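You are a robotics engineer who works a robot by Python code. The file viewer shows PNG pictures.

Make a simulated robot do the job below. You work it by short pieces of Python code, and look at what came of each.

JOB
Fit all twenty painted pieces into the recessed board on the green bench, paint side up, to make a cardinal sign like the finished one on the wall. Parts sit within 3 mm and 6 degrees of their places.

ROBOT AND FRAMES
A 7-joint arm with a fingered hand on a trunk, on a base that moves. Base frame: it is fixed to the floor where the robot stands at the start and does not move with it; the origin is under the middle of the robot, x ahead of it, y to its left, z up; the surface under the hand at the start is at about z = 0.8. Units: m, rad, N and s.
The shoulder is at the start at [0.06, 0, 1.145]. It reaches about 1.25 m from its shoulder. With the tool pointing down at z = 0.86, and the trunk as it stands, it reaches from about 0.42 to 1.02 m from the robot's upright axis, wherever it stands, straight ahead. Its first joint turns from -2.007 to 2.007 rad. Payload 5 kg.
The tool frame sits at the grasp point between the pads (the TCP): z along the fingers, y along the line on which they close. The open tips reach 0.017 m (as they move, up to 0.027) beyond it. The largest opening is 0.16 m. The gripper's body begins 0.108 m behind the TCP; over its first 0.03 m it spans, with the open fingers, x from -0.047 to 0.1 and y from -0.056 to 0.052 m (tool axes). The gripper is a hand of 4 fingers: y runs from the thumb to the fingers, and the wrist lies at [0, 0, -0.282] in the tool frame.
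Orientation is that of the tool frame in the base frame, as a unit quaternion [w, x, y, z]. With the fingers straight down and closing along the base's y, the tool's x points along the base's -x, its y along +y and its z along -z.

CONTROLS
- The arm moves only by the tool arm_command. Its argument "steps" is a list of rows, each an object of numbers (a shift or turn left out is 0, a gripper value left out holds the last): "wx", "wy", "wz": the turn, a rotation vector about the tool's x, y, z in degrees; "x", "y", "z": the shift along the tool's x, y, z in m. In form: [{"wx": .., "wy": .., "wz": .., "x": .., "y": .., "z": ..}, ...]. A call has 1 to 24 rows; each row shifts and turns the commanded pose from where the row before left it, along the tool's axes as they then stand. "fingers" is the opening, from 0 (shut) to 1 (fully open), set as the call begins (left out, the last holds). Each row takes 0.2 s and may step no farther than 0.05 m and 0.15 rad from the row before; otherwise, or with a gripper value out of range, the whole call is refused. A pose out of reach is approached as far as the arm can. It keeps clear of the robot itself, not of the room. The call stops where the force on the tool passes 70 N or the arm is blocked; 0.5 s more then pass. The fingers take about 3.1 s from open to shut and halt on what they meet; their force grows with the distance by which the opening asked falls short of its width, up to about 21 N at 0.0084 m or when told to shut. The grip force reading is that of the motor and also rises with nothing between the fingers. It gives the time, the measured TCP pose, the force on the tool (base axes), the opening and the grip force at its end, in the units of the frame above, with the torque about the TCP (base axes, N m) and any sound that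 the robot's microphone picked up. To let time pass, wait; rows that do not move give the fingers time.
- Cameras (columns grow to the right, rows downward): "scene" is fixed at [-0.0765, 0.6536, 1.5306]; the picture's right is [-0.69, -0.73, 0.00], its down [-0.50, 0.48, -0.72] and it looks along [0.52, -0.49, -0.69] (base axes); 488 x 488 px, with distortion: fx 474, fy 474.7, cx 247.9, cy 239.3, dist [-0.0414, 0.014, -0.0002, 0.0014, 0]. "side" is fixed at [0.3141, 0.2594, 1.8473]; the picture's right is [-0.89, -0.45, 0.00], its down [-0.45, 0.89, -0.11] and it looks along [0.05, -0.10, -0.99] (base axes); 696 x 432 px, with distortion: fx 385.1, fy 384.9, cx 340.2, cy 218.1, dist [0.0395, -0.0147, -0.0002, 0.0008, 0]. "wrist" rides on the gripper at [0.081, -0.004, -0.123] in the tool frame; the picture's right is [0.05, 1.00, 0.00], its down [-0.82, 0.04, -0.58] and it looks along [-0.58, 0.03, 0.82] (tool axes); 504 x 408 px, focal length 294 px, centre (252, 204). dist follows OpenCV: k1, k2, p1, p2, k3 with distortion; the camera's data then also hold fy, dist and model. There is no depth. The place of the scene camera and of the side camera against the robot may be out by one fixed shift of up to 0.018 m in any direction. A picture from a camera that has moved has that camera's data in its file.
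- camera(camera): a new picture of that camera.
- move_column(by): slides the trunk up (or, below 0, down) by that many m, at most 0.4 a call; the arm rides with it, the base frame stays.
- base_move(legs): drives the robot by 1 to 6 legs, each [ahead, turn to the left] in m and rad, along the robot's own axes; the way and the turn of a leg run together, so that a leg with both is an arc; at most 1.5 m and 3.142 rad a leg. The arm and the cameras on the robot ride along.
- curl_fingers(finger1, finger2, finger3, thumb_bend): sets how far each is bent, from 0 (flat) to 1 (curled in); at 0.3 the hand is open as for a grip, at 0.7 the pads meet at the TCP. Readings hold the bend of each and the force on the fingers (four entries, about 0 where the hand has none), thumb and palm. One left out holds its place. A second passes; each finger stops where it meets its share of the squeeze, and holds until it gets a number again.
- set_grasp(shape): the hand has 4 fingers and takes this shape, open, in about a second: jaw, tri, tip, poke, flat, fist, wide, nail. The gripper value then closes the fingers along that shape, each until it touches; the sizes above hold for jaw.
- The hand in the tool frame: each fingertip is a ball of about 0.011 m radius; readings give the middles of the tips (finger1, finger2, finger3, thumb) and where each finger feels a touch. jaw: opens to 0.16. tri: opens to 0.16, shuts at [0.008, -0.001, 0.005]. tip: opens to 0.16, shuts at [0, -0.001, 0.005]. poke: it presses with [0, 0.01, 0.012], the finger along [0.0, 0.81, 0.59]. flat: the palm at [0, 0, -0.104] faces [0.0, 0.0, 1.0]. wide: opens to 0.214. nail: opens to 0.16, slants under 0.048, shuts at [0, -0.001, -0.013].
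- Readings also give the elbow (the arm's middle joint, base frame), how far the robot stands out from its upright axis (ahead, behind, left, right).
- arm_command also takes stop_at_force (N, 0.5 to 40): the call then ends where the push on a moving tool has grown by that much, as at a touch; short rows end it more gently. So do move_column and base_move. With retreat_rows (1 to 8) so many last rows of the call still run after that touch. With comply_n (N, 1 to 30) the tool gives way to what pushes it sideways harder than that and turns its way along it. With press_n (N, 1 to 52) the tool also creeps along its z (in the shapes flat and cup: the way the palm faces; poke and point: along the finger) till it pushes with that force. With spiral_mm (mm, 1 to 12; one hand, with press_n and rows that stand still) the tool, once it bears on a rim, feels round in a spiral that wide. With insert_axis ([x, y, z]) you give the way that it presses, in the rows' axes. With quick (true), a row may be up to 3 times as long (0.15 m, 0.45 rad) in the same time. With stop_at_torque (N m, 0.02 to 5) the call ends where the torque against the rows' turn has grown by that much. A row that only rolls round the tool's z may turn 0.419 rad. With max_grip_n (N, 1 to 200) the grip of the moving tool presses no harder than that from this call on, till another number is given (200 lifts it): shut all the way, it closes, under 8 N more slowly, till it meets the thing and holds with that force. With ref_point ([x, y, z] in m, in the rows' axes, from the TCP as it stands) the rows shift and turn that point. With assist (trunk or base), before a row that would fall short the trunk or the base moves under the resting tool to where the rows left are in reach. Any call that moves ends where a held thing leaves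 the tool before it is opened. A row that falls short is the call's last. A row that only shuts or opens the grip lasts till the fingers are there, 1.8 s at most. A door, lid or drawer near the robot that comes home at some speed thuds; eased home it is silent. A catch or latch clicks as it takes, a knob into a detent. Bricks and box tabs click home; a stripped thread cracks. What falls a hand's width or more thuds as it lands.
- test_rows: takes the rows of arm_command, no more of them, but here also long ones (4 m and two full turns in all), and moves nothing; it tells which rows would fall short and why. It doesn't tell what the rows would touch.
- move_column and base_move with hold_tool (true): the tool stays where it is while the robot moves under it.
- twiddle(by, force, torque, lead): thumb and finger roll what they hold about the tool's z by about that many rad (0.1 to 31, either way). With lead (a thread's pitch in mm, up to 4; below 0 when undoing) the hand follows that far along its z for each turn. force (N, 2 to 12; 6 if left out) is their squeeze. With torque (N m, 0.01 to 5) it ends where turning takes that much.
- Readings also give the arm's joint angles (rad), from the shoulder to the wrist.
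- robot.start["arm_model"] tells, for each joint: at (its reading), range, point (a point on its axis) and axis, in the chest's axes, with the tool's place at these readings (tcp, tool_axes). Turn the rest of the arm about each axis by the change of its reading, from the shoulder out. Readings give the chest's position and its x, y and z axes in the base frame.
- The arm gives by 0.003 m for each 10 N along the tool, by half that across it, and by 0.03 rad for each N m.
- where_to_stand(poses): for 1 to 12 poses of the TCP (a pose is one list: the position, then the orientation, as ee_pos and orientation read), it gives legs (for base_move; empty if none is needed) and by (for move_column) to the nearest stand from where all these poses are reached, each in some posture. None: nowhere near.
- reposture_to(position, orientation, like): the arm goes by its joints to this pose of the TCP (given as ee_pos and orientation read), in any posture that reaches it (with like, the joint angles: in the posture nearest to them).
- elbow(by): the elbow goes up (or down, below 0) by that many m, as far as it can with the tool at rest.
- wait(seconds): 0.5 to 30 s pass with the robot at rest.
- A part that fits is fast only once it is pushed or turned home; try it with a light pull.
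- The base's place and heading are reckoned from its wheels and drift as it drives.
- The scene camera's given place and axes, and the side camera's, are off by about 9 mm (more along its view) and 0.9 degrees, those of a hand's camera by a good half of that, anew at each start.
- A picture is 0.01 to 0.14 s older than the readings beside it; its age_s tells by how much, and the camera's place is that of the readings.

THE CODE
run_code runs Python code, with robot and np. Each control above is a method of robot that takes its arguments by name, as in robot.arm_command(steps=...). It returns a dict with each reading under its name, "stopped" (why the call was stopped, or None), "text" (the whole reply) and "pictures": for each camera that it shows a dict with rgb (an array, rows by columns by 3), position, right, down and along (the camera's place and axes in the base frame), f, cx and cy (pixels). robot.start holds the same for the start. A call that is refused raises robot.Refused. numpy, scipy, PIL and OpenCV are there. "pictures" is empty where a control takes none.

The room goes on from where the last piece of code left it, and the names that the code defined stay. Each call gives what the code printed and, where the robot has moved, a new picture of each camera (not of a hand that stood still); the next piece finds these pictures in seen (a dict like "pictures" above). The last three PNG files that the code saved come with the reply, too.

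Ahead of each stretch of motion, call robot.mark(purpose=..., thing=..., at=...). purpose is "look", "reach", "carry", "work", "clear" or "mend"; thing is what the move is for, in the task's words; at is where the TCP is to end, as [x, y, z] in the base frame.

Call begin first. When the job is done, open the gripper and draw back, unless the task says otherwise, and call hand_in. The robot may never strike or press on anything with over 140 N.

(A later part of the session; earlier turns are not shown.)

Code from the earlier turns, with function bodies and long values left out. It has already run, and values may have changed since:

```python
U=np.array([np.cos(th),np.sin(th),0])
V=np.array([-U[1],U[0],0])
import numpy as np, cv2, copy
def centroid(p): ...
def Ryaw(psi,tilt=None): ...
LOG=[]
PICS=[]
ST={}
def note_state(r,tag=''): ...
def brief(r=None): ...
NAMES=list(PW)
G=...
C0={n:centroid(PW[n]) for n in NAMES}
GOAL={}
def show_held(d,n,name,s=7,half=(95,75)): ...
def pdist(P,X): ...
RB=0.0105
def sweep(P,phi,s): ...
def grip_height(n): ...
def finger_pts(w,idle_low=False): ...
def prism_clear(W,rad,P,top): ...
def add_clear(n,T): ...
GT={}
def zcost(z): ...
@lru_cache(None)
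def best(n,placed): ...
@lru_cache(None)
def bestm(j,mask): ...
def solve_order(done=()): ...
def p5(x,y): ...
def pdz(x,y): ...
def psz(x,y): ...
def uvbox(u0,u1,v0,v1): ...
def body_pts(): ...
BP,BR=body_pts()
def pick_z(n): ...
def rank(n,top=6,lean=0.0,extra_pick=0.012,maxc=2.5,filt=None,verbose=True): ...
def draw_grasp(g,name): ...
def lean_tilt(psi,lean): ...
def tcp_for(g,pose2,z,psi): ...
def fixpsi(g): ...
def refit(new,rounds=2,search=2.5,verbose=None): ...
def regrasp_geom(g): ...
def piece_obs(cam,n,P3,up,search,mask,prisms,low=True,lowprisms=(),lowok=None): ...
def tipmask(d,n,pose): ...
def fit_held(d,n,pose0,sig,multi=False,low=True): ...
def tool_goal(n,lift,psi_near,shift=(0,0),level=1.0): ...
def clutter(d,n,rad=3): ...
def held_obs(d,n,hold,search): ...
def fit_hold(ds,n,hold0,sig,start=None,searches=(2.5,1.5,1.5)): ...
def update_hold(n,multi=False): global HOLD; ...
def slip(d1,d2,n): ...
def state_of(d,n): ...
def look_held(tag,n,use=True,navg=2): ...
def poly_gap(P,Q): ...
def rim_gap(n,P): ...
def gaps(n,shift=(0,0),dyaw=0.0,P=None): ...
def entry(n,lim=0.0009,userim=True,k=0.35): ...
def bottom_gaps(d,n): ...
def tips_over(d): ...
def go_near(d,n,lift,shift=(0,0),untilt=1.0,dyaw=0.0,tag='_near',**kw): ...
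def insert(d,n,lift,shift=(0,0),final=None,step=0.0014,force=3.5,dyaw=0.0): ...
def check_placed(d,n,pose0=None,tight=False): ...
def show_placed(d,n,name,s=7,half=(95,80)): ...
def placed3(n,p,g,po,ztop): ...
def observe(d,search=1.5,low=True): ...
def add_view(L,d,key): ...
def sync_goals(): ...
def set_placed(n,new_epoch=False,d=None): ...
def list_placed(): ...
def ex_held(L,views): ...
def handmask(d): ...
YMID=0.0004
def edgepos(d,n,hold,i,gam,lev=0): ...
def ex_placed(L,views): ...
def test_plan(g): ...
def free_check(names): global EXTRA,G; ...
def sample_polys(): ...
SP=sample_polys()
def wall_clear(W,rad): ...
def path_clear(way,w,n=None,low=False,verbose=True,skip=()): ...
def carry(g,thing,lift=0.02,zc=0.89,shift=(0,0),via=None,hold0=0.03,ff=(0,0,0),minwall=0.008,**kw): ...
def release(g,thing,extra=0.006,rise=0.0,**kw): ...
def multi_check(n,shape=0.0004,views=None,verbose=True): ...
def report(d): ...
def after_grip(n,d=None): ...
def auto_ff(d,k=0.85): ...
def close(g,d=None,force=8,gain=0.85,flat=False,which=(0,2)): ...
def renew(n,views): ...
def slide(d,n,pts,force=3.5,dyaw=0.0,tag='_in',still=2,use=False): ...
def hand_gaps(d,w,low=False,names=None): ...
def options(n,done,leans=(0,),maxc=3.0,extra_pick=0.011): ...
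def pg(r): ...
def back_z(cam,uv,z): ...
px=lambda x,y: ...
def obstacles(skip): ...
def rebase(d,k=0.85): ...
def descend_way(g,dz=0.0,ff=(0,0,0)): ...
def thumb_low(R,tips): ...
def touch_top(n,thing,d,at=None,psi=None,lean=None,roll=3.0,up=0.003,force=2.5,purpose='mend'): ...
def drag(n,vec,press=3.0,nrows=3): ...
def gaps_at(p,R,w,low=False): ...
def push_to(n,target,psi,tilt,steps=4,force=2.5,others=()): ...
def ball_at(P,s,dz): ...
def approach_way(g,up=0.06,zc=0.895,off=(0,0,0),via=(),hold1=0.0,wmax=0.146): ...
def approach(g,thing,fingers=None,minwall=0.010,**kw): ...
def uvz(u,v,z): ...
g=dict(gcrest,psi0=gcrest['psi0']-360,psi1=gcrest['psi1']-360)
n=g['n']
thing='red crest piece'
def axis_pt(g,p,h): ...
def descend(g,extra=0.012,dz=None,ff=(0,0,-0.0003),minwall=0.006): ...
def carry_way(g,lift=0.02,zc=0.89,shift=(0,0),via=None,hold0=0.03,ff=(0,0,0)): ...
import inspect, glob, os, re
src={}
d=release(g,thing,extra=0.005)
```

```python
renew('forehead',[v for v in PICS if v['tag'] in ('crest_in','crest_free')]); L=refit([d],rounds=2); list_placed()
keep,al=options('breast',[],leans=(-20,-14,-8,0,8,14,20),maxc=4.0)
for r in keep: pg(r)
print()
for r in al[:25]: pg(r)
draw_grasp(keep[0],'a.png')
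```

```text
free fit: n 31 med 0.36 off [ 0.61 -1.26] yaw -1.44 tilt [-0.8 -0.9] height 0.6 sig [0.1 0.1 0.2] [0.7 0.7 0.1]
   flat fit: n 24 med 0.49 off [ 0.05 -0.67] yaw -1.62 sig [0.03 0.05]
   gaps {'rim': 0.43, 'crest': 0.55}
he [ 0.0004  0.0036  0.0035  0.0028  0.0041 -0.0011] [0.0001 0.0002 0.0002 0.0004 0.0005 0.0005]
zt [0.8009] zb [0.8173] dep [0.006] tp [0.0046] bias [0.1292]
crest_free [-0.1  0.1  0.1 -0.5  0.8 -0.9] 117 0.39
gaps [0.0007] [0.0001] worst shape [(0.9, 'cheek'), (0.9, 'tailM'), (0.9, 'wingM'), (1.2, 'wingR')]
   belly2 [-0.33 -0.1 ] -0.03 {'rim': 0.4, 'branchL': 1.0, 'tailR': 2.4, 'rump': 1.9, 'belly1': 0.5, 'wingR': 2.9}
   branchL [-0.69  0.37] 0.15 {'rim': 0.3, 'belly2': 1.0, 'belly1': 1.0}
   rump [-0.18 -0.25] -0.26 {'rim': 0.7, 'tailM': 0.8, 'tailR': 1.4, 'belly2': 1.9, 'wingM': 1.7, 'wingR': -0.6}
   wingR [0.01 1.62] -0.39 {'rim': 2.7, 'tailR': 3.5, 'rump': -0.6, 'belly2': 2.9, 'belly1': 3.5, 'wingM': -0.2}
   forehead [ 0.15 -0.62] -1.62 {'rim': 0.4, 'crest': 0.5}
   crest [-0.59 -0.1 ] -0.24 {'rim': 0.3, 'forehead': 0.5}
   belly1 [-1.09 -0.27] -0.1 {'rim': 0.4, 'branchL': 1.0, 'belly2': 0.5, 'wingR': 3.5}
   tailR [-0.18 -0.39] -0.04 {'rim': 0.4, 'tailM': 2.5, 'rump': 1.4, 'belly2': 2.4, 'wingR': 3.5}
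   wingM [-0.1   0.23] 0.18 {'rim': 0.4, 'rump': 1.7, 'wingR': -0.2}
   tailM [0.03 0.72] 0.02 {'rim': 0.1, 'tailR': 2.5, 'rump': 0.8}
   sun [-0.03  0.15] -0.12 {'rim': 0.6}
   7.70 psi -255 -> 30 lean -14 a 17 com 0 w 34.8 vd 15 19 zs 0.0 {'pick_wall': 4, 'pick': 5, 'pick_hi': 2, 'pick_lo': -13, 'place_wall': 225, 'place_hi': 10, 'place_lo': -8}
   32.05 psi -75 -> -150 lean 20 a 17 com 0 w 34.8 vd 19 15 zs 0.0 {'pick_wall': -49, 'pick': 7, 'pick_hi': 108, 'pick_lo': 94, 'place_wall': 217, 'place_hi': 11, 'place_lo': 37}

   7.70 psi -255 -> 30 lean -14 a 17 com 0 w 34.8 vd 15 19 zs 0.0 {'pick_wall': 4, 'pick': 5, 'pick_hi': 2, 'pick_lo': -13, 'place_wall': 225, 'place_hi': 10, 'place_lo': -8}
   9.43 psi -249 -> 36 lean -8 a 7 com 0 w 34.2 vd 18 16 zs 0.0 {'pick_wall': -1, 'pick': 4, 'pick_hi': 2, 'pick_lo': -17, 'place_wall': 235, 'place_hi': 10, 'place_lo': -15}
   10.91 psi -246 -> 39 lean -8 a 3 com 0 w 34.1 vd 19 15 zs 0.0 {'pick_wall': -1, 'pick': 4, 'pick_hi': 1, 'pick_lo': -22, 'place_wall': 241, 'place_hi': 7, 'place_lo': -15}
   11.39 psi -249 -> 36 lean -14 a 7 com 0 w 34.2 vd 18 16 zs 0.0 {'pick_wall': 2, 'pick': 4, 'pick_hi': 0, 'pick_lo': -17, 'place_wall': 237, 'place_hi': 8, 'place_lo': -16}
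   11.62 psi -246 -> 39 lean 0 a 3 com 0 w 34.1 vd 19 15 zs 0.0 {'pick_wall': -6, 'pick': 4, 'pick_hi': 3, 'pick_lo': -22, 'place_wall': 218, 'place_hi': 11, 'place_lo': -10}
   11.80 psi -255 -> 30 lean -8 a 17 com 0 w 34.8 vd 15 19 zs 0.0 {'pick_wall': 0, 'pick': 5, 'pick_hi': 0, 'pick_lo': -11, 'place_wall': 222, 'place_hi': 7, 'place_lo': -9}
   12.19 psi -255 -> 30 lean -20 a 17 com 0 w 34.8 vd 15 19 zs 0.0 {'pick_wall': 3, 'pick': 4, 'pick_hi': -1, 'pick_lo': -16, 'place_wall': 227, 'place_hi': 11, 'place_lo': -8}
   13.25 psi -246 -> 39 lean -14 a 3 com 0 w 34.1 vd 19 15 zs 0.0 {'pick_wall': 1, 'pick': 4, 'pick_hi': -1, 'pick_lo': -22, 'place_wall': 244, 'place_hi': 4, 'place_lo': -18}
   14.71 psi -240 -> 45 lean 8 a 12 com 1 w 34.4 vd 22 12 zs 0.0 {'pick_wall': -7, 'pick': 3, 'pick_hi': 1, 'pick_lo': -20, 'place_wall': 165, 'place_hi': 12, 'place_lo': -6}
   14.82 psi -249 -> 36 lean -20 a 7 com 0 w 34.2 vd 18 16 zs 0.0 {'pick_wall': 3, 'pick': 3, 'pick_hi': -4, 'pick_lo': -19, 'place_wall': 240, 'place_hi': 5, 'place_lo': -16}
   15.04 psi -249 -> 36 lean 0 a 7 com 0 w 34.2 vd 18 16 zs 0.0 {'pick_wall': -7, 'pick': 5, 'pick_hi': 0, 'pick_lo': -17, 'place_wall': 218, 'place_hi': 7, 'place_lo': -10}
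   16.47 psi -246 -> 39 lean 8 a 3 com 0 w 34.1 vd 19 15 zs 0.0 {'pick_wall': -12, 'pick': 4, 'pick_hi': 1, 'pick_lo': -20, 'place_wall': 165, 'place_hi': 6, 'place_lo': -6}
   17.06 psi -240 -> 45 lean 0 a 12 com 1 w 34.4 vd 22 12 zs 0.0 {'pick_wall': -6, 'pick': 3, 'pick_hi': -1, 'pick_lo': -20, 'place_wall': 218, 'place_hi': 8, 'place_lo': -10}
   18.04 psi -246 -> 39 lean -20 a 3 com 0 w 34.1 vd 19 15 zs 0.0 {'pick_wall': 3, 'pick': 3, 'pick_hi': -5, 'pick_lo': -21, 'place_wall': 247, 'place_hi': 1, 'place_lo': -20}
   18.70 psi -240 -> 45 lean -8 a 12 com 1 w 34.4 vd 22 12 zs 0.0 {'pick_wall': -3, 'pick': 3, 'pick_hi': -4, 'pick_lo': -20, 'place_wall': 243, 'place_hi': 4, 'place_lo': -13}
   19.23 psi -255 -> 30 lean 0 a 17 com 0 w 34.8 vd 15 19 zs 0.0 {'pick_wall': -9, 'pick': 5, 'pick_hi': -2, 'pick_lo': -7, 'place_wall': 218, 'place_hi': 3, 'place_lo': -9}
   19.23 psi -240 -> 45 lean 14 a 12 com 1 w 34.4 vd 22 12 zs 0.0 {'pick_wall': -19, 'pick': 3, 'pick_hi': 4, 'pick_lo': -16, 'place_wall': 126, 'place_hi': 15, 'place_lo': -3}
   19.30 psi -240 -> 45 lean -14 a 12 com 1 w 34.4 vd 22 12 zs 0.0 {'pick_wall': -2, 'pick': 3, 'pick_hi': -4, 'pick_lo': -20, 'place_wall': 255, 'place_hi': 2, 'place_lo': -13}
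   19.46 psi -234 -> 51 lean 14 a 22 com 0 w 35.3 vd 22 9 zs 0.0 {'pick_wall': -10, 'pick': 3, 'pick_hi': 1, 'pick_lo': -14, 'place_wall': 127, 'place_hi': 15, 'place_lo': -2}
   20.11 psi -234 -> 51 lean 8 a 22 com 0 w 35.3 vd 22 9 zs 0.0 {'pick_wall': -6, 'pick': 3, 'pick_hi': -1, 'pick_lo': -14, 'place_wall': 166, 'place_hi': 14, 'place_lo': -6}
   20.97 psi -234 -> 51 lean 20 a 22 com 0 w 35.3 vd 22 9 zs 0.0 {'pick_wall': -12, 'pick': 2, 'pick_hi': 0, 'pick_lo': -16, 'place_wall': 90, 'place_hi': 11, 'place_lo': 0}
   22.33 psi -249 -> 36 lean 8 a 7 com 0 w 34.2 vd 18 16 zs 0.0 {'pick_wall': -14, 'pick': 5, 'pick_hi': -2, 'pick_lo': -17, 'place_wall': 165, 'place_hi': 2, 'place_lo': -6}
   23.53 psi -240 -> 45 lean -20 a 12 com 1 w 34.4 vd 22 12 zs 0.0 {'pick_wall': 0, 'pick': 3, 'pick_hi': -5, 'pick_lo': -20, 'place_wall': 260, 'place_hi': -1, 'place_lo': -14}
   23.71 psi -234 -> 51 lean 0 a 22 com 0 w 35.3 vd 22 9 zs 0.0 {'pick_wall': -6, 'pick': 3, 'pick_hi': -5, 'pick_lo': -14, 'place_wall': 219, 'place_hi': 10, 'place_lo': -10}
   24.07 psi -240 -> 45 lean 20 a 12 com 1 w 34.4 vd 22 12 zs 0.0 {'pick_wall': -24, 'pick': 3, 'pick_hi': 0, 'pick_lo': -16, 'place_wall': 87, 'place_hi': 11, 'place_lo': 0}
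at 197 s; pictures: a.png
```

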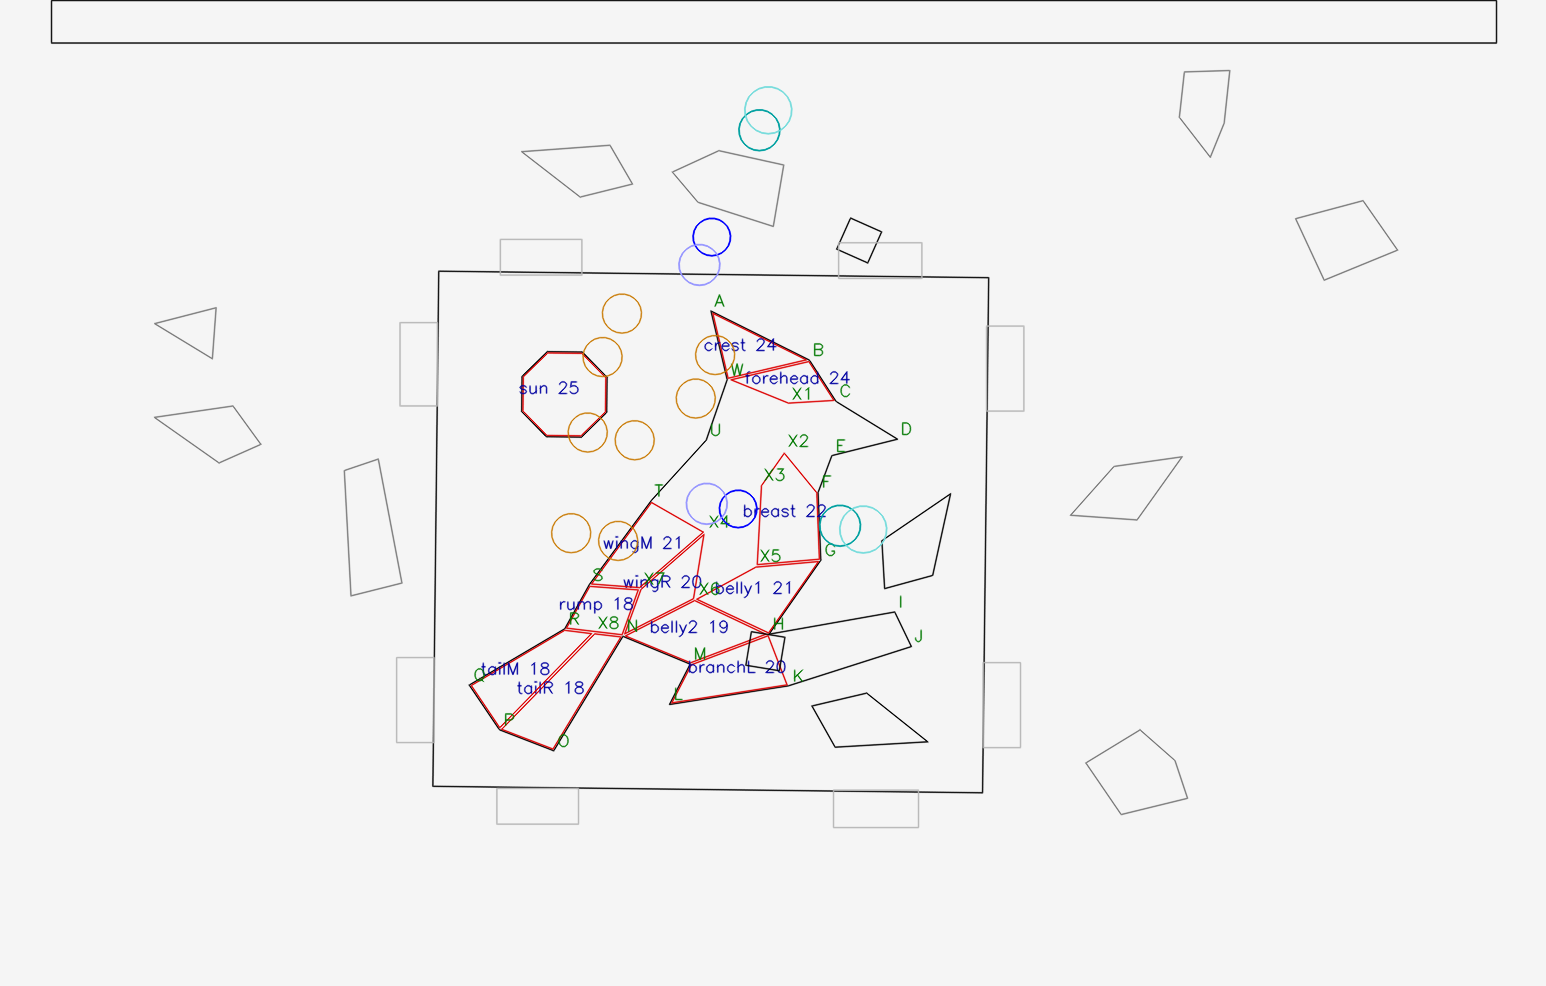

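```python
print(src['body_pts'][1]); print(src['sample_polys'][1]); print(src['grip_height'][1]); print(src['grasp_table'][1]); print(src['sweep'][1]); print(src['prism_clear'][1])
for P,vv in SP: print(np.round(vv,4),np.round(P.min(0),3),np.round(P.max(0),3),len(P))
print(grip_height('breast'),pick_z('breast'),np.round(np.c_[G['breast']@U[:2],G['breast']@V[:2]],4))
```

```text
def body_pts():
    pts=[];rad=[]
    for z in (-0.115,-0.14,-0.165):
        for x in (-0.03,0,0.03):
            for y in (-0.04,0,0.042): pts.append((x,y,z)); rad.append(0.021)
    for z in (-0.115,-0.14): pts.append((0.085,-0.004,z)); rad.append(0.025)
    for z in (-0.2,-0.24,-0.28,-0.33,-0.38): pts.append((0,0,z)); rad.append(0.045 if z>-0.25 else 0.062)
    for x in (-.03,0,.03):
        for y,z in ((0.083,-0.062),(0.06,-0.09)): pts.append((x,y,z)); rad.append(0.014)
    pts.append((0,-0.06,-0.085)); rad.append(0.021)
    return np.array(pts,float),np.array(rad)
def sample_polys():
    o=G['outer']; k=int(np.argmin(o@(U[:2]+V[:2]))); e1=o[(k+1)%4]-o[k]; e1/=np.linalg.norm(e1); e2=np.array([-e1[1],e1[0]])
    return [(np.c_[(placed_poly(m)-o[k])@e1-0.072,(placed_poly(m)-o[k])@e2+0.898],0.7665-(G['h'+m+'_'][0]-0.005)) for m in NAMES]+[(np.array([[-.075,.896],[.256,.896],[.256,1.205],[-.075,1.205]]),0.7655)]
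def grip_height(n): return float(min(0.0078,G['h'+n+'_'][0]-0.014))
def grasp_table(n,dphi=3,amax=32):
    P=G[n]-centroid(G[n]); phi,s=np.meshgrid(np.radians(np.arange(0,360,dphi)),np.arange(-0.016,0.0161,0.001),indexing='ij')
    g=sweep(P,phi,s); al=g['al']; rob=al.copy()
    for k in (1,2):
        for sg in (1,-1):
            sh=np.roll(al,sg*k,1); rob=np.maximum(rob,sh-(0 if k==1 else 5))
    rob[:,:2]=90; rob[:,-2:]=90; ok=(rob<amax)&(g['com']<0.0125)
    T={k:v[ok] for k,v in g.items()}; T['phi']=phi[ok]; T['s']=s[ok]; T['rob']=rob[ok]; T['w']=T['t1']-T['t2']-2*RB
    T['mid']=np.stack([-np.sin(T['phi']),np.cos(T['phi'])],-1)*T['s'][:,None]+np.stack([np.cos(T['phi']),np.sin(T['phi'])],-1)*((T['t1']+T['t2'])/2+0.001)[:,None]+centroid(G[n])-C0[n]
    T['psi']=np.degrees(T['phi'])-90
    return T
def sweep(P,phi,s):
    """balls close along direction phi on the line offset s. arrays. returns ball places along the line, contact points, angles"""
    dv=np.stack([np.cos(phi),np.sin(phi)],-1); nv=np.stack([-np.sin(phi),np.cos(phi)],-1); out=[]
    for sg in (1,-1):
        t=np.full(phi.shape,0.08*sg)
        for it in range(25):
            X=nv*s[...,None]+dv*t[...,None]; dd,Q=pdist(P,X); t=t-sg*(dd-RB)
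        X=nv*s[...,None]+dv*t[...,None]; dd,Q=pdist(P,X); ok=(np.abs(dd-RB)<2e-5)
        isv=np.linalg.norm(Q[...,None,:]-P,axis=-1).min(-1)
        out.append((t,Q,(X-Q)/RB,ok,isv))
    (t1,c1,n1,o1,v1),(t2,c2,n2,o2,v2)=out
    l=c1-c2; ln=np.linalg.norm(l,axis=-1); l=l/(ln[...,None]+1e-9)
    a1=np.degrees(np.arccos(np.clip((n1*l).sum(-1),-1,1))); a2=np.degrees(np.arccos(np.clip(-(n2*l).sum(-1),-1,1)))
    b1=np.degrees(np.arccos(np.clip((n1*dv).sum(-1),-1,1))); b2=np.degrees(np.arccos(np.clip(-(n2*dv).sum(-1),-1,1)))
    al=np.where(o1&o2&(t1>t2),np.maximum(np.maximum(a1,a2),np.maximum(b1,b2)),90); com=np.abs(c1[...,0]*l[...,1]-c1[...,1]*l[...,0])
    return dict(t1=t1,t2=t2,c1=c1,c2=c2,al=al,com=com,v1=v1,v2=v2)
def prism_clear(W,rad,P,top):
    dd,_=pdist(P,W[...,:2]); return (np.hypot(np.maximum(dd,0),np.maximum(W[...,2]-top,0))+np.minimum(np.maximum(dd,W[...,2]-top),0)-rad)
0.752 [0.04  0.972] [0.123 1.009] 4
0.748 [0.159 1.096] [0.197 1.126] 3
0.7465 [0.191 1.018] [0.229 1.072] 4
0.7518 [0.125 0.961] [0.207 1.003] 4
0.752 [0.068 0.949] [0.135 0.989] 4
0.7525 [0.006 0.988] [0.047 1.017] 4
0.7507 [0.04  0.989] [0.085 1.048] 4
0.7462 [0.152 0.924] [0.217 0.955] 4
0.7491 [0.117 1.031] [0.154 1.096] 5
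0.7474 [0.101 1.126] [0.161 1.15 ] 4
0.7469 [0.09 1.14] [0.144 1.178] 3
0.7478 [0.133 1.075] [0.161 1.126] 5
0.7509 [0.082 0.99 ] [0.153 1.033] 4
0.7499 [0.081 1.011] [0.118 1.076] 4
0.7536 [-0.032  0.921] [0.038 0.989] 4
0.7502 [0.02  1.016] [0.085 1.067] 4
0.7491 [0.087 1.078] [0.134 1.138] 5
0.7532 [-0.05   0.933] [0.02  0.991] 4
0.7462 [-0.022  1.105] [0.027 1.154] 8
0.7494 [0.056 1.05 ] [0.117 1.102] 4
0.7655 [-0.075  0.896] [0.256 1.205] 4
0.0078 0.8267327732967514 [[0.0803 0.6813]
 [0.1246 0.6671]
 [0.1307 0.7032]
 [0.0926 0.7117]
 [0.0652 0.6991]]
at 197 s; pictures: none, as the robot has not moved
```

```python
code=r'''
def lean_tilt(psi,lean):
    return Ryaw(psi)@(np.array([0,lean,0.]) if np.isscalar(lean) else np.array([lean[0],lean[1],0.]))
def pinch_at(n,psi,s):
    c=centroid(G[n]); phi=np.radians(psi+90); nv=np.array([-np.sin(phi),np.cos(phi)]); dv=np.array([np.cos(phi),np.sin(phi)])
    q=sweep(G[n]-c,np.array([phi]*3),np.array([s,s-0.002,s+0.002]))
    return dict(n=n,psi0=psi,s=s,w=float(q['t1'][0]-q['t2'][0]-2*RB),mid=nv*s+dv*((q['t1'][0]+q['t2'][0])/2-YMID)+c-C0[n],al=float(q['al'][0]),rob=float(q['al'].max()),com=float(q['com'][0]),v1=float(q['v1'][0]),v2=float(q['v2'][0]))
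def hand_at(p,R,w,bend=0.02):
    pts,rad=finger_pts(w); lo=finger_pts(w,True)[0]; f=(bend-0.02)/0.24; pts=pts+f*(lo-pts); return pts@R.T+p,rad,BP@R.T+p
'''
open('/workdir/runs/start0/lib33.py','w').write(code); exec(code)
import itertools
n_='breast'; obs=obstacles(n_); res=[]; h=G['hbreast_'][0]; dpsi=np.degrees(GOAL[n_][2])
obs_n=[o for o in obs if o[0] in ('board','crest','forehead','sun','leafT','cleat','wingM','wingR','belly1','belly2','rump')]
for psi in range(-264,-236,3):
  for s in np.arange(-0.009,0.0091,0.003):
    q=pinch_at(n_,psi,s)
    if q['rob']>22 or q['com']>0.009: continue
    for lean in (-24,-20,-16,-12,-8,-4):
      for roll in (0,2,4,6):
        q2=dict(q,lean=(roll,lean)); R=Ryaw(psi,lean_tilt(psi,q2['lean']))
        dz=0.0015-np.sin(np.radians(roll))*(q['w']/2+0.011)
        p=tcp_for(q2,np.r_[C0[n_],0],pick_z(n_)+dz+0.0005,psi)
        W,rad,B=hand_at(p,R,q['w']+0.009,0.07)
        cw=min(wall_clear(W,rad),wall_clear(B,BR))
        W2,_,B2=hand_at(p+[0,0,0.016]-V*0.009,R,q['w']+0.009); cw2=min(wall_clear(W2,rad),wall_clear(B2,BR))
        cf=min(prism_clear(W[:20],rad[:20],P,tp).min() for m,P,tp in obs_n); ci=min((prism_clear(W[20:],rad[20:],P,tp).min(),m) for m,P,tp in obs_n)
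        res.append((min(cw*0.6,cw2*0.6,cf+0.001,ci[0]+0.001),psi,round(s*1000),lean,roll,round(q['rob']),round(q['com']*1000),*[round(float(x*1000),1) for x in (cw,cw2,cf,ci[0])],ci[1]))
res.sort(reverse=True)
for r in res[:25]: print(round(r[0]*1000,1),r[1:])
```

```text
2.2 (-258, -9, -16, 0, 22, 8, 3.7, 4.3, 9.7, 1.7, 'board')
1.9 (-258, -6, -16, 0, 22, 5, 4.3, 3.2, 9.2, 1.7, 'board')
1.6 (-255, -6, -16, 0, 17, 5, 2.7, 2.7, 8.7, 1.7, 'board')
1.6 (-258, 3, -8, 2, 21, 3, 2.7, 3.7, 6.0, 1.1, 'board')
1.4 (-258, -3, -16, 0, 22, 3, 2.7, 2.3, 8.6, 1.7, 'board')
1.3 (-255, -9, -16, 0, 17, 8, 2.2, 4.1, 9.2, 1.7, 'board')
1.2 (-258, 6, -8, 2, 21, 6, 3.1, 2.7, 5.4, 0.2, 'crest')
1.2 (-258, 0, -8, 2, 21, 0, 2.0, 4.9, 6.5, 1.1, 'board')
1.0 (-258, -3, -12, 0, 22, 3, 1.7, 2.6, 8.9, 4.0, 'board')
0.9 (-258, 0, -12, 0, 21, 0, 2.6, 1.5, 8.4, 4.0, 'board')
0.8 (-255, 0, -12, 0, 17, 0, 1.8, 1.4, 8.0, 0.6, 'crest')
0.8 (-255, -3, -16, 0, 17, 3, 3.2, 1.5, 8.2, -0.2, 'crest')
0.7 (-258, 0, -16, 0, 21, 0, 1.2, 1.7, 8.1, 1.7, 'board')
0.7 (-258, -3, -8, 2, 22, 3, 1.2, 6.3, 7.1, 0.6, 'sun')
0.6 (-255, -3, -12, 0, 17, 3, 1.0, 2.8, 8.5, 2.3, 'crest')
0.5 (-252, -9, -16, 0, 12, 8, 0.9, 2.3, 8.8, -0.5, 'crest')
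0.5 (-258, -6, -12, 0, 22, 5, 0.8, 4.0, 9.5, 3.0, 'sun')
0.4 (-258, 3, -12, 0, 21, 3, 0.9, 0.7, 7.9, 2.4, 'crest')
0.4 (-255, -6, -20, 0, 17, 5, 3.4, 2.1, 8.4, -0.6, 'board')
0.4 (-255, -9, -20, 0, 17, 8, 4.2, 3.1, 8.9, -0.6, 'board')
0.4 (-258, 0, -20, 0, 21, 0, 1.7, 3.0, 7.8, -0.6, 'board')
0.4 (-258, -3, -20, 0, 22, 3, 2.3, 3.0, 8.3, -0.6, 'board')
0.4 (-258, -6, -20, 0, 22, 5, 3.4, 3.4, 8.8, -0.6, 'board')
0.4 (-258, -9, -20, 0, 22, 8, 4.7, 4.1, 9.4, -0.6, 'board')
0.4 (-255, 0, -8, 2, 17, 0, 0.6, 5.3, 6.0, 0.2, 'crest')
at 197 s; pictures: none, as the robot has not moved
```

```python
def wall_detail(p,R,w,top=5):
    W,rad,B=hand_at(p,R,w); out=[]
    loc=np.r_[finger_pts(w)[0],BP]; A=np.r_[W,B]; rr=np.r_[rad,BR]
    for i in range(len(A)):
        u=A[i]@U; v=A[i]@V; z=A[i][2]; X=np.array([[u,z]]); best=(0.777-v-rr[i],'wall')
        for (P,vv),m in zip(SP,NAMES+['plate']):
            dd=pdist(P,X)[0][0]; c=np.hypot(max(dd,0),max(vv-v,0))+min(vv-v,0)*(dd<0)-rr[i]
            if c<best[0]: best=(c,m)
        out.append((round(float(best[0]*1000),1),best[1],np.round(loc[i],3).tolist(),float(rr[i]),np.round([u,v,z],3).tolist()))
    out.sort(); 
    for o in out[:top]: print('    ',o)
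for psi,s,lean,roll in ((-255,-0.006,-16,0),(-255,-0.003,-12,0),(-252,0,-10,2)):
    q=pinch_at('breast',psi,s); q['lean']=(roll,lean); R=Ryaw(psi,lean_tilt(psi,q['lean'])); dz=0.002-np.sin(np.radians(roll))*(q['w']/2+0.011)
    p=tcp_for(q,np.r_[C0['breast'],0],pick_z('breast')+dz,psi); print(psi,s,lean,roll); wall_detail(p,R,q['w']+0.009,7)
from PIL import Image
im=Image.fromarray(seen['scene']['rgb']).crop((90,60,270,300)).resize((900,1200),Image.LANCZOS); im.save('a.png')
im=Image.fromarray(seen['side']['rgb']).crop((130,130,330,330)).resize((1000,1000),Image.LANCZOS); im.save('b.png')
```

```text
-255 -0.006 -16 0
     (2.7, 'plate', [0.0, -0.071, -0.055], 0.017, [0.141, 0.752, 0.881])
     (3.8, 'branchL', [-0.03, -0.04, -0.115], 0.021, [0.117, 0.729, 0.947])
     (4.7, 'branchL', [-0.03, -0.04, -0.14], 0.021, [0.123, 0.726, 0.971])
     (5.4, 'leafT', [0.0, -0.06, -0.085], 0.021, [0.144, 0.739, 0.91])
     (6.5, 'belly1', [-0.03, -0.04, -0.165], 0.021, [0.129, 0.723, 0.995])
     (10.1, 'leafT', [0.0, -0.04, -0.115], 0.021, [0.143, 0.717, 0.939])
     (12.9, 'wall', [0.0, -0.065, -0.045], 0.0162, [0.136, 0.748, 0.872])
-255 -0.003 -12 0
     (1.0, 'branchL', [-0.03, -0.04, -0.115], 0.021, [0.112, 0.732, 0.947])
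     (1.3, 'branchL', [-0.03, -0.04, -0.14], 0.021, [0.117, 0.73, 0.972])
     (1.3, 'plate', [0.0, -0.071, -0.055], 0.017, [0.14, 0.753, 0.882])
     (2.4, 'belly1', [-0.03, -0.04, -0.165], 0.021, [0.121, 0.728, 0.996])
     (3.9, 'plate', [0.0, -0.06, -0.085], 0.021, [0.141, 0.741, 0.912])
     (9.0, 'leafT', [0.0, -0.04, -0.115], 0.021, [0.139, 0.72, 0.941])
     (12.2, 'wall', [0.0, -0.065, -0.045], 0.0162, [0.136, 0.749, 0.873])
-252 0 -10 2
     (0.1, 'plate', [0.0, -0.071, -0.055], 0.017, [0.137, 0.753, 0.884])
     (3.2, 'branchL', [-0.03, -0.04, -0.115], 0.021, [0.107, 0.729, 0.947])
     (4.3, 'branchL', [-0.03, -0.04, -0.14], 0.021, [0.111, 0.727, 0.972])
     (4.5, 'plate', [0.0, -0.06, -0.085], 0.021, [0.138, 0.74, 0.913])
     (5.6, 'belly1', [-0.03, -0.04, -0.165], 0.021, [0.115, 0.724, 0.997])
     (11.5, 'plate', [0.0, -0.065, -0.045], 0.0162, [0.133, 0.748, 0.874])
     (11.8, 'leafT', [0.0, -0.04, -0.115], 0.021, [0.135, 0.719, 0.942])
at 197 s; pictures: a.png, b.png
```

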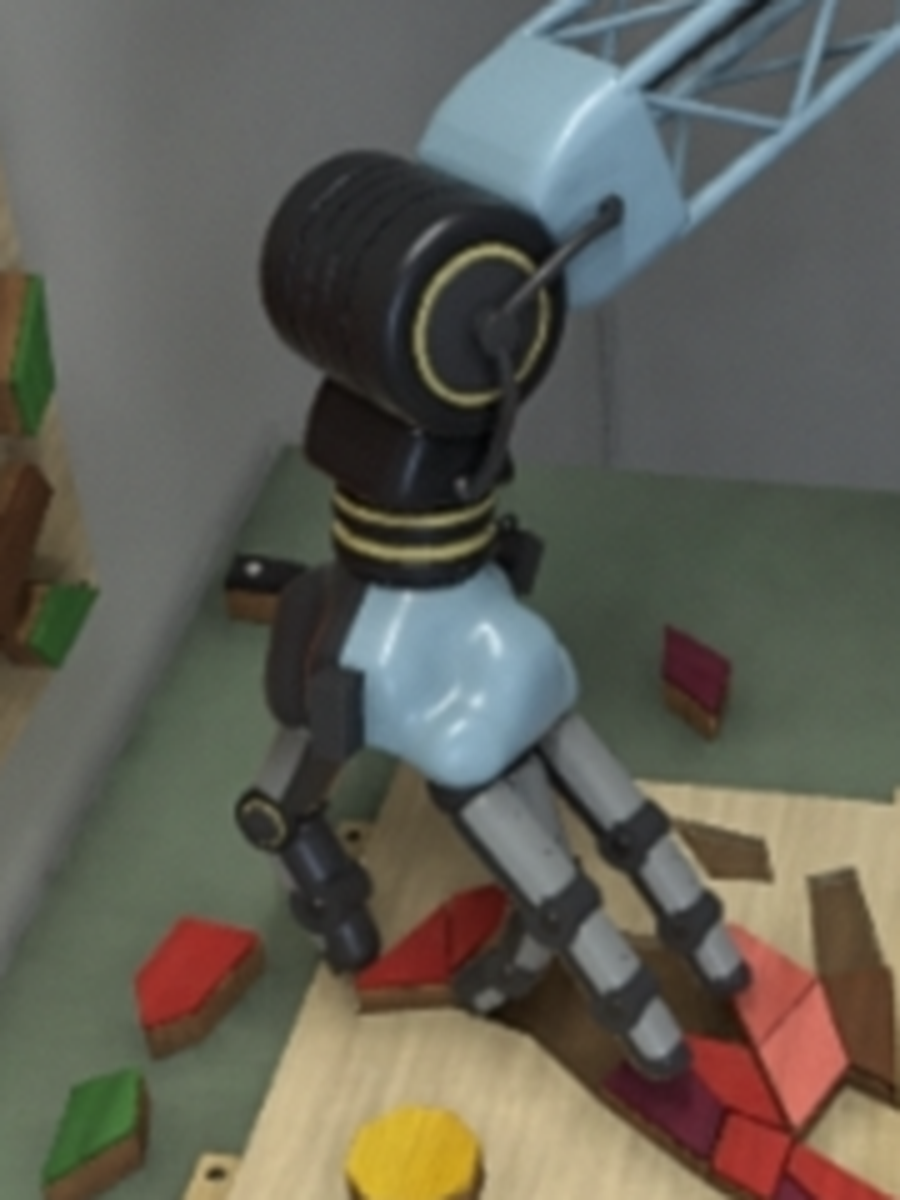

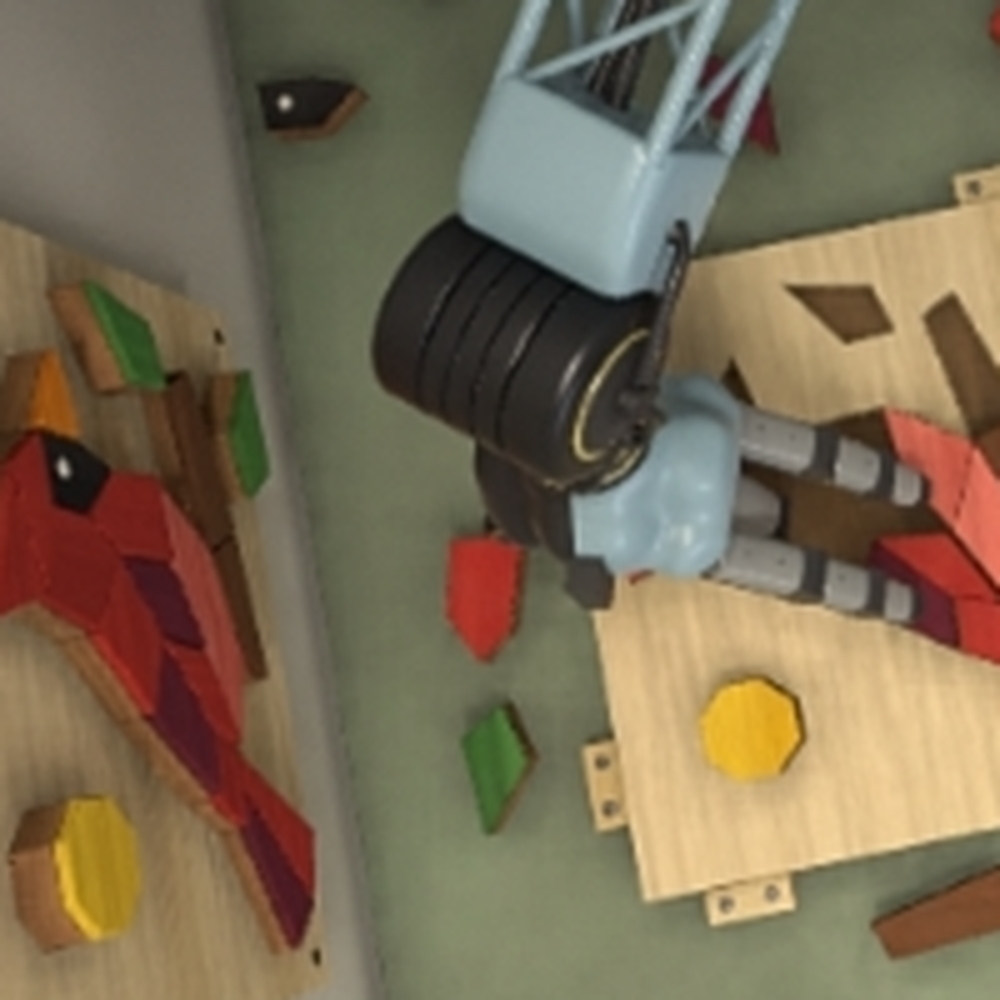

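```python
i_=np.where((np.abs(BP[:,0])==0.03)&(BP[:,1]==-0.04))[0]; BP[i_,1]=-0.035
res=[]; Pb=G['breast']; topb=G['zt'][0]+G['hbreast_'][0]
for psi in range(-261,-239,3):
  for s in np.arange(-0.009,0.0091,0.003):
    q=pinch_at('breast',psi,s)
    if q['rob']>20 or q['com']>0.007: continue
    for lean in (-16,-13,-10,-7,-4):
      for roll in (-4,-2,0,2):
       for ex in (0.010,0.014):
        q2=dict(q,lean=(roll,lean)); R=Ryaw(psi,lean_tilt(psi,q2['lean']))
        dz=-0.0003-np.sin(np.radians(roll))*(q['w']/2+0.011)*(1 if roll>0 else 0.3)
        p=tcp_for(q2,np.r_[C0['breast'],0],pick_z('breast')+dz,psi)+Ryaw(psi)[:,1]*(ex/2-0.003)
        W,rad,B=hand_at(p,R,q['w']+ex,0.07)
        cw=min(wall_clear(W,rad),wall_clear(B,BR))
        cw2=1
        for hh,of in ((0.005,0.0015),(0.01,0.005),(0.015,0.012)):
            W2,_,B2=hand_at(p+[0,0,hh]-V*of,R,q['w']+ex); cw2=min(cw2,wall_clear(W2,rad),wall_clear(B2,BR))
        cf=min(prism_clear(W[:20],rad[:20],P,tp).min() for m,P,tp in obs_n); ci=min((prism_clear(W[20:],rad[20:],P,tp).min(),m) for m,P,tp in obs_n)
        res.append((min(cw*0.7,cw2*0.7,cf+0.001,ci[0]+0.001),psi,round(s*1000),lean,roll,ex,round(q['rob']),round(q['com']*1000),*[round(float(x*1000),1) for x in (cw,cw2,cf,ci[0])],ci[1]))
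res.sort(reverse=True)
for r in res[:25]: print(round(r[0]*1000,1),r[1:])
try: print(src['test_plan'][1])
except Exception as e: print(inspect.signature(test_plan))
```

```text
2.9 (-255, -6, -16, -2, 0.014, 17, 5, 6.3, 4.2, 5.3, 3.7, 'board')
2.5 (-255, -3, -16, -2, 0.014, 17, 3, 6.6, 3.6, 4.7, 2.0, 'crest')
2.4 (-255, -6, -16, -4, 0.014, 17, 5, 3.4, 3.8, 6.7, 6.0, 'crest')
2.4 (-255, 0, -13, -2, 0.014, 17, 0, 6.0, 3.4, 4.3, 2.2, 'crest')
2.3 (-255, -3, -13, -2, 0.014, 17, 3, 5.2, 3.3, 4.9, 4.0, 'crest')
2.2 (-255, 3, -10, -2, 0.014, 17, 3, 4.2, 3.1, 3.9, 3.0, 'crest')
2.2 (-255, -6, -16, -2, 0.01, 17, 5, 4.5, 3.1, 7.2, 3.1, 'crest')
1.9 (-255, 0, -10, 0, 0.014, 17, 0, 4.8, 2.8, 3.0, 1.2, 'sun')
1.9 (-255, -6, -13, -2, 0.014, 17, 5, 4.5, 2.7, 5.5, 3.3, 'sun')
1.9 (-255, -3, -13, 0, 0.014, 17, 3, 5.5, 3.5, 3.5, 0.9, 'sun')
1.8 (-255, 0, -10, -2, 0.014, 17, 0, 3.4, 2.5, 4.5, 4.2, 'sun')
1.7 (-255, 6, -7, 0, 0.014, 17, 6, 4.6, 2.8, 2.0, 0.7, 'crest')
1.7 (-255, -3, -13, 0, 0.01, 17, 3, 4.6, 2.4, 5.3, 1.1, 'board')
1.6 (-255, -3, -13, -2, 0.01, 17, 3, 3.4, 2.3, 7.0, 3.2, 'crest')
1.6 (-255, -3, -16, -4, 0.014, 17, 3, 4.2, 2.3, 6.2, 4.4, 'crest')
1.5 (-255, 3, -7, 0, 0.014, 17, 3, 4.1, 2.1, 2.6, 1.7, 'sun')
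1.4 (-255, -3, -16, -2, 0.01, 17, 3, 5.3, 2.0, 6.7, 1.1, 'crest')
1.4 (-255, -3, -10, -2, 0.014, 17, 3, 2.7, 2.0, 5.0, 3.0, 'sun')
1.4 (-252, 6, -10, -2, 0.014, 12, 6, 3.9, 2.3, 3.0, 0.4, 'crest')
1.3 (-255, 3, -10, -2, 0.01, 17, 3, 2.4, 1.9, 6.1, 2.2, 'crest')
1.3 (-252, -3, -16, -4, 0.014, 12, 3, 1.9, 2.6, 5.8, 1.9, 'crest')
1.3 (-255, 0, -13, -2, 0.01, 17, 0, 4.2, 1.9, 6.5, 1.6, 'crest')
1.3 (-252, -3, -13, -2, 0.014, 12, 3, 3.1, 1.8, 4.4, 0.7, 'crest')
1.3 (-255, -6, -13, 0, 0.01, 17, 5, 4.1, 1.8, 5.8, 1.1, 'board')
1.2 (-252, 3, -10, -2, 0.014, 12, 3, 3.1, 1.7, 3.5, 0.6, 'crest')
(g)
at 197 s; pictures: none, as the robot has not moved
```

```python
code=r'''
def regrasp_geom(g):
    """the same pinch on the refitted outline"""
    n=g['n']; c=centroid(G[n]); phi=np.radians(g['psi0']+90); nv=np.array([-np.sin(phi),np.cos(phi)]); dv=np.array([np.cos(phi),np.sin(phi)])
    if 's' not in g: g['s']=float(GT[n]['s'][g['i']])
    s=sweep(G[n]-c,np.array([phi]),np.array([g['s']]))
    g['w']=float(s['t1'][0]-s['t2'][0]-2*RB); g['mid']=nv*g['s']+dv*((s['t1'][0]+s['t2'][0])/2-YMID+g.get('yoff',0))+c-C0[n]
    print('pinch: w %.1f angle %.0f com %.1f'%(g['w']*1000,s['al'][0],s['com'][0]*1000))
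def way_report(way,w,skip=(),start=None,bend=0.02,step=1):
    obs=[o for o in obstacles(None) if o[0] not in skip]; P=[start or (ST['cp'],ST['psi'],ST['tilt'])]+list(way)
    for j in range(1,len(P),step):
        best={}
        for f in (0.25,0.5,0.75,1.0):
            p=P[j-1][0]*(1-f)+P[j][0]*f; R=Ryaw(P[j-1][1]*(1-f)+P[j][1]*f,np.array(P[j-1][2])*(1-f)+np.array(P[j][2])*f); W,rad,B=hand_at(p,R,w,bend)
            c={'wall':(min(wall_clear(W,rad),wall_clear(B,BR)),'')}
            for k,sl in (('finger',slice(0,10)),('thumb',slice(10,20)),('idle',slice(20,26))): c[k]=min((prism_clear(W[sl],rad[sl],Q,tp).min(),m) for m,Q,tp in obs)
            for k in c: best[k]=min(best.get(k,(9,'')),c[k])
        p=P[j][0]; print('  ',j,np.round([p@U,p@V,p[2]],4),round(P[j][1]),{k:(round(float(v[0]*1000),1),v[1]) for k,v in best.items()})
def close_curl(g,d=None,gain=0.85,to=0.74):
    n=g['n']; d=PICS[-1] if d is None else d
    r=robot.curl_fingers(finger1=0.0,finger2=to,finger3=0.0,thumb_bend=to); note_state(r,n+' close'); brief(); print('   bend',r['bend'])
    return r
'''
open('/workdir/runs/start0/lib34.py','w').write(code); exec(code)
g=pinch_at('breast',-255.,-0.006); n='breast'; thing='red breast piece'
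g.update(lean=(-2,-16),dz=0.0,yoff=0.004,psi1=-255+np.degrees(GOAL[n][2])-(360 if np.degrees(GOAL[n][2])>0 else 0),zs=0.0,prof=((0,0.005,0.010,0.015,0.03,0.05),(0,0.001,0.004,0.010,0.017,0.022)))
regrasp_geom(g); print(g)
try: test_plan(g)
except Exception as e: print('ERR',e)
p=tcp_for(g,np.r_[C0[n],0],pick_z(n)+g['dz'],g['psi0']); tl=lean_tilt(g['psi0'],g['lean'])
wy=[(axis_pt(g,p,h),g['psi0'],tl) for h in (0.05,0.03,0.02,0.015,0.01,0.005,0.0012,0)]
way_report(wy[1:],g['w']+0.014,start=wy[0])
p_,way=approach_way(g,up=0.05,off=-0.022*V); way_report(way,g['w']+0.014); draw_grasp(g,'a.png')
```

```text
pinch: w 34.2 angle 17 com 5.5
{'n': 'breast', 'psi0': -255.0, 's': -0.006, 'w': 0.03419877056445056, 'mid': array([-0.0026,  0.0053]), 'al': 16.928003323844134, 'rob': 16.957539374069654, 'com': 0.00548922856391125, 'v1': 0.008643973394418468, 'v2': 0.013240218944215301, 'lean': (-2, -16), 'dz': 0.0, 'yoff': 0.004, 'psi1': np.float64(-330.33886563799166), 'zs': 0.0, 'prof': ((0, 0.005, 0.01, 0.015, 0.03, 0.05), (0, 0.001, 0.004, 0.01, 0.017, 0.022))}
every row is in reach
   1 [0.1044 0.6707 0.8554] -255 {'wall': (6.5, ''), 'finger': (16.2, 'crest'), 'thumb': (15.2, 'breast'), 'idle': (34.2, 'sun')}
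   2 [0.1017 0.6762 0.8457] -255 {'wall': (4.9, ''), 'finger': (12.6, 'crest'), 'thumb': (5.9, 'breast'), 'idle': (24.4, 'sun')}
   3 [0.1004 0.6789 0.8409] -255 {'wall': (4.7, ''), 'finger': (10.0, 'board'), 'thumb': (1.9, 'breast'), 'idle': (19.5, 'sun')}
   4 [0.0991 0.6853 0.8361] -255 {'wall': (3.4, ''), 'finger': (9.6, 'board'), 'thumb': (1.3, 'breast'), 'idle': (14.8, 'crest')}
   5 [0.0977 0.6888 0.8313] -255 {'wall': (3.8, ''), 'finger': (8.3, 'board'), 'thumb': (1.7, 'breast'), 'idle': (10.4, 'sun')}
   6 [0.0967 0.6898 0.8277] -255 {'wall': (4.6, ''), 'finger': (5.9, 'board'), 'thumb': (2.6, 'breast'), 'idle': (6.9, 'sun')}
   7 [0.0964 0.6902 0.8265] -255 {'wall': (6.3, ''), 'finger': (5.3, 'board'), 'thumb': (3.1, 'breast'), 'idle': (5.8, 'sun')}
   1 [0.1039 0.5912 0.8586] -246 {'wall': (102.6, ''), 'finger': (8.5, 'crest'), 'thumb': (9.0, 'crest'), 'idle': (10.1, 'belly1')}
   2 [0.1046 0.5999 0.8891] -248 {'wall': (65.4, ''), 'finger': (19.0, 'crest'), 'thumb': (22.9, 'crest'), 'idle': (31.4, 'belly1')}
   3 [0.107  0.6309 0.8972] -251 {'wall': (35.2, ''), 'finger': (39.0, 'crest'), 'thumb': (50.7, 'crest'), 'idle': (57.8, 'wingM')}
   4 [0.1094 0.6609 0.8887] -254 {'wall': (6.7, ''), 'finger': (39.6, 'crest'), 'thumb': (48.8, 'breast'), 'idle': (64.6, 'wingM')}
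   5 [0.1097 0.6641 0.8746] -255 {'wall': (6.2, ''), 'finger': (28.0, 'crest'), 'thumb': (34.5, 'breast'), 'idle': (52.1, 'crest')}
at 197 s; pictures: scene, wrist, side, a.png
```

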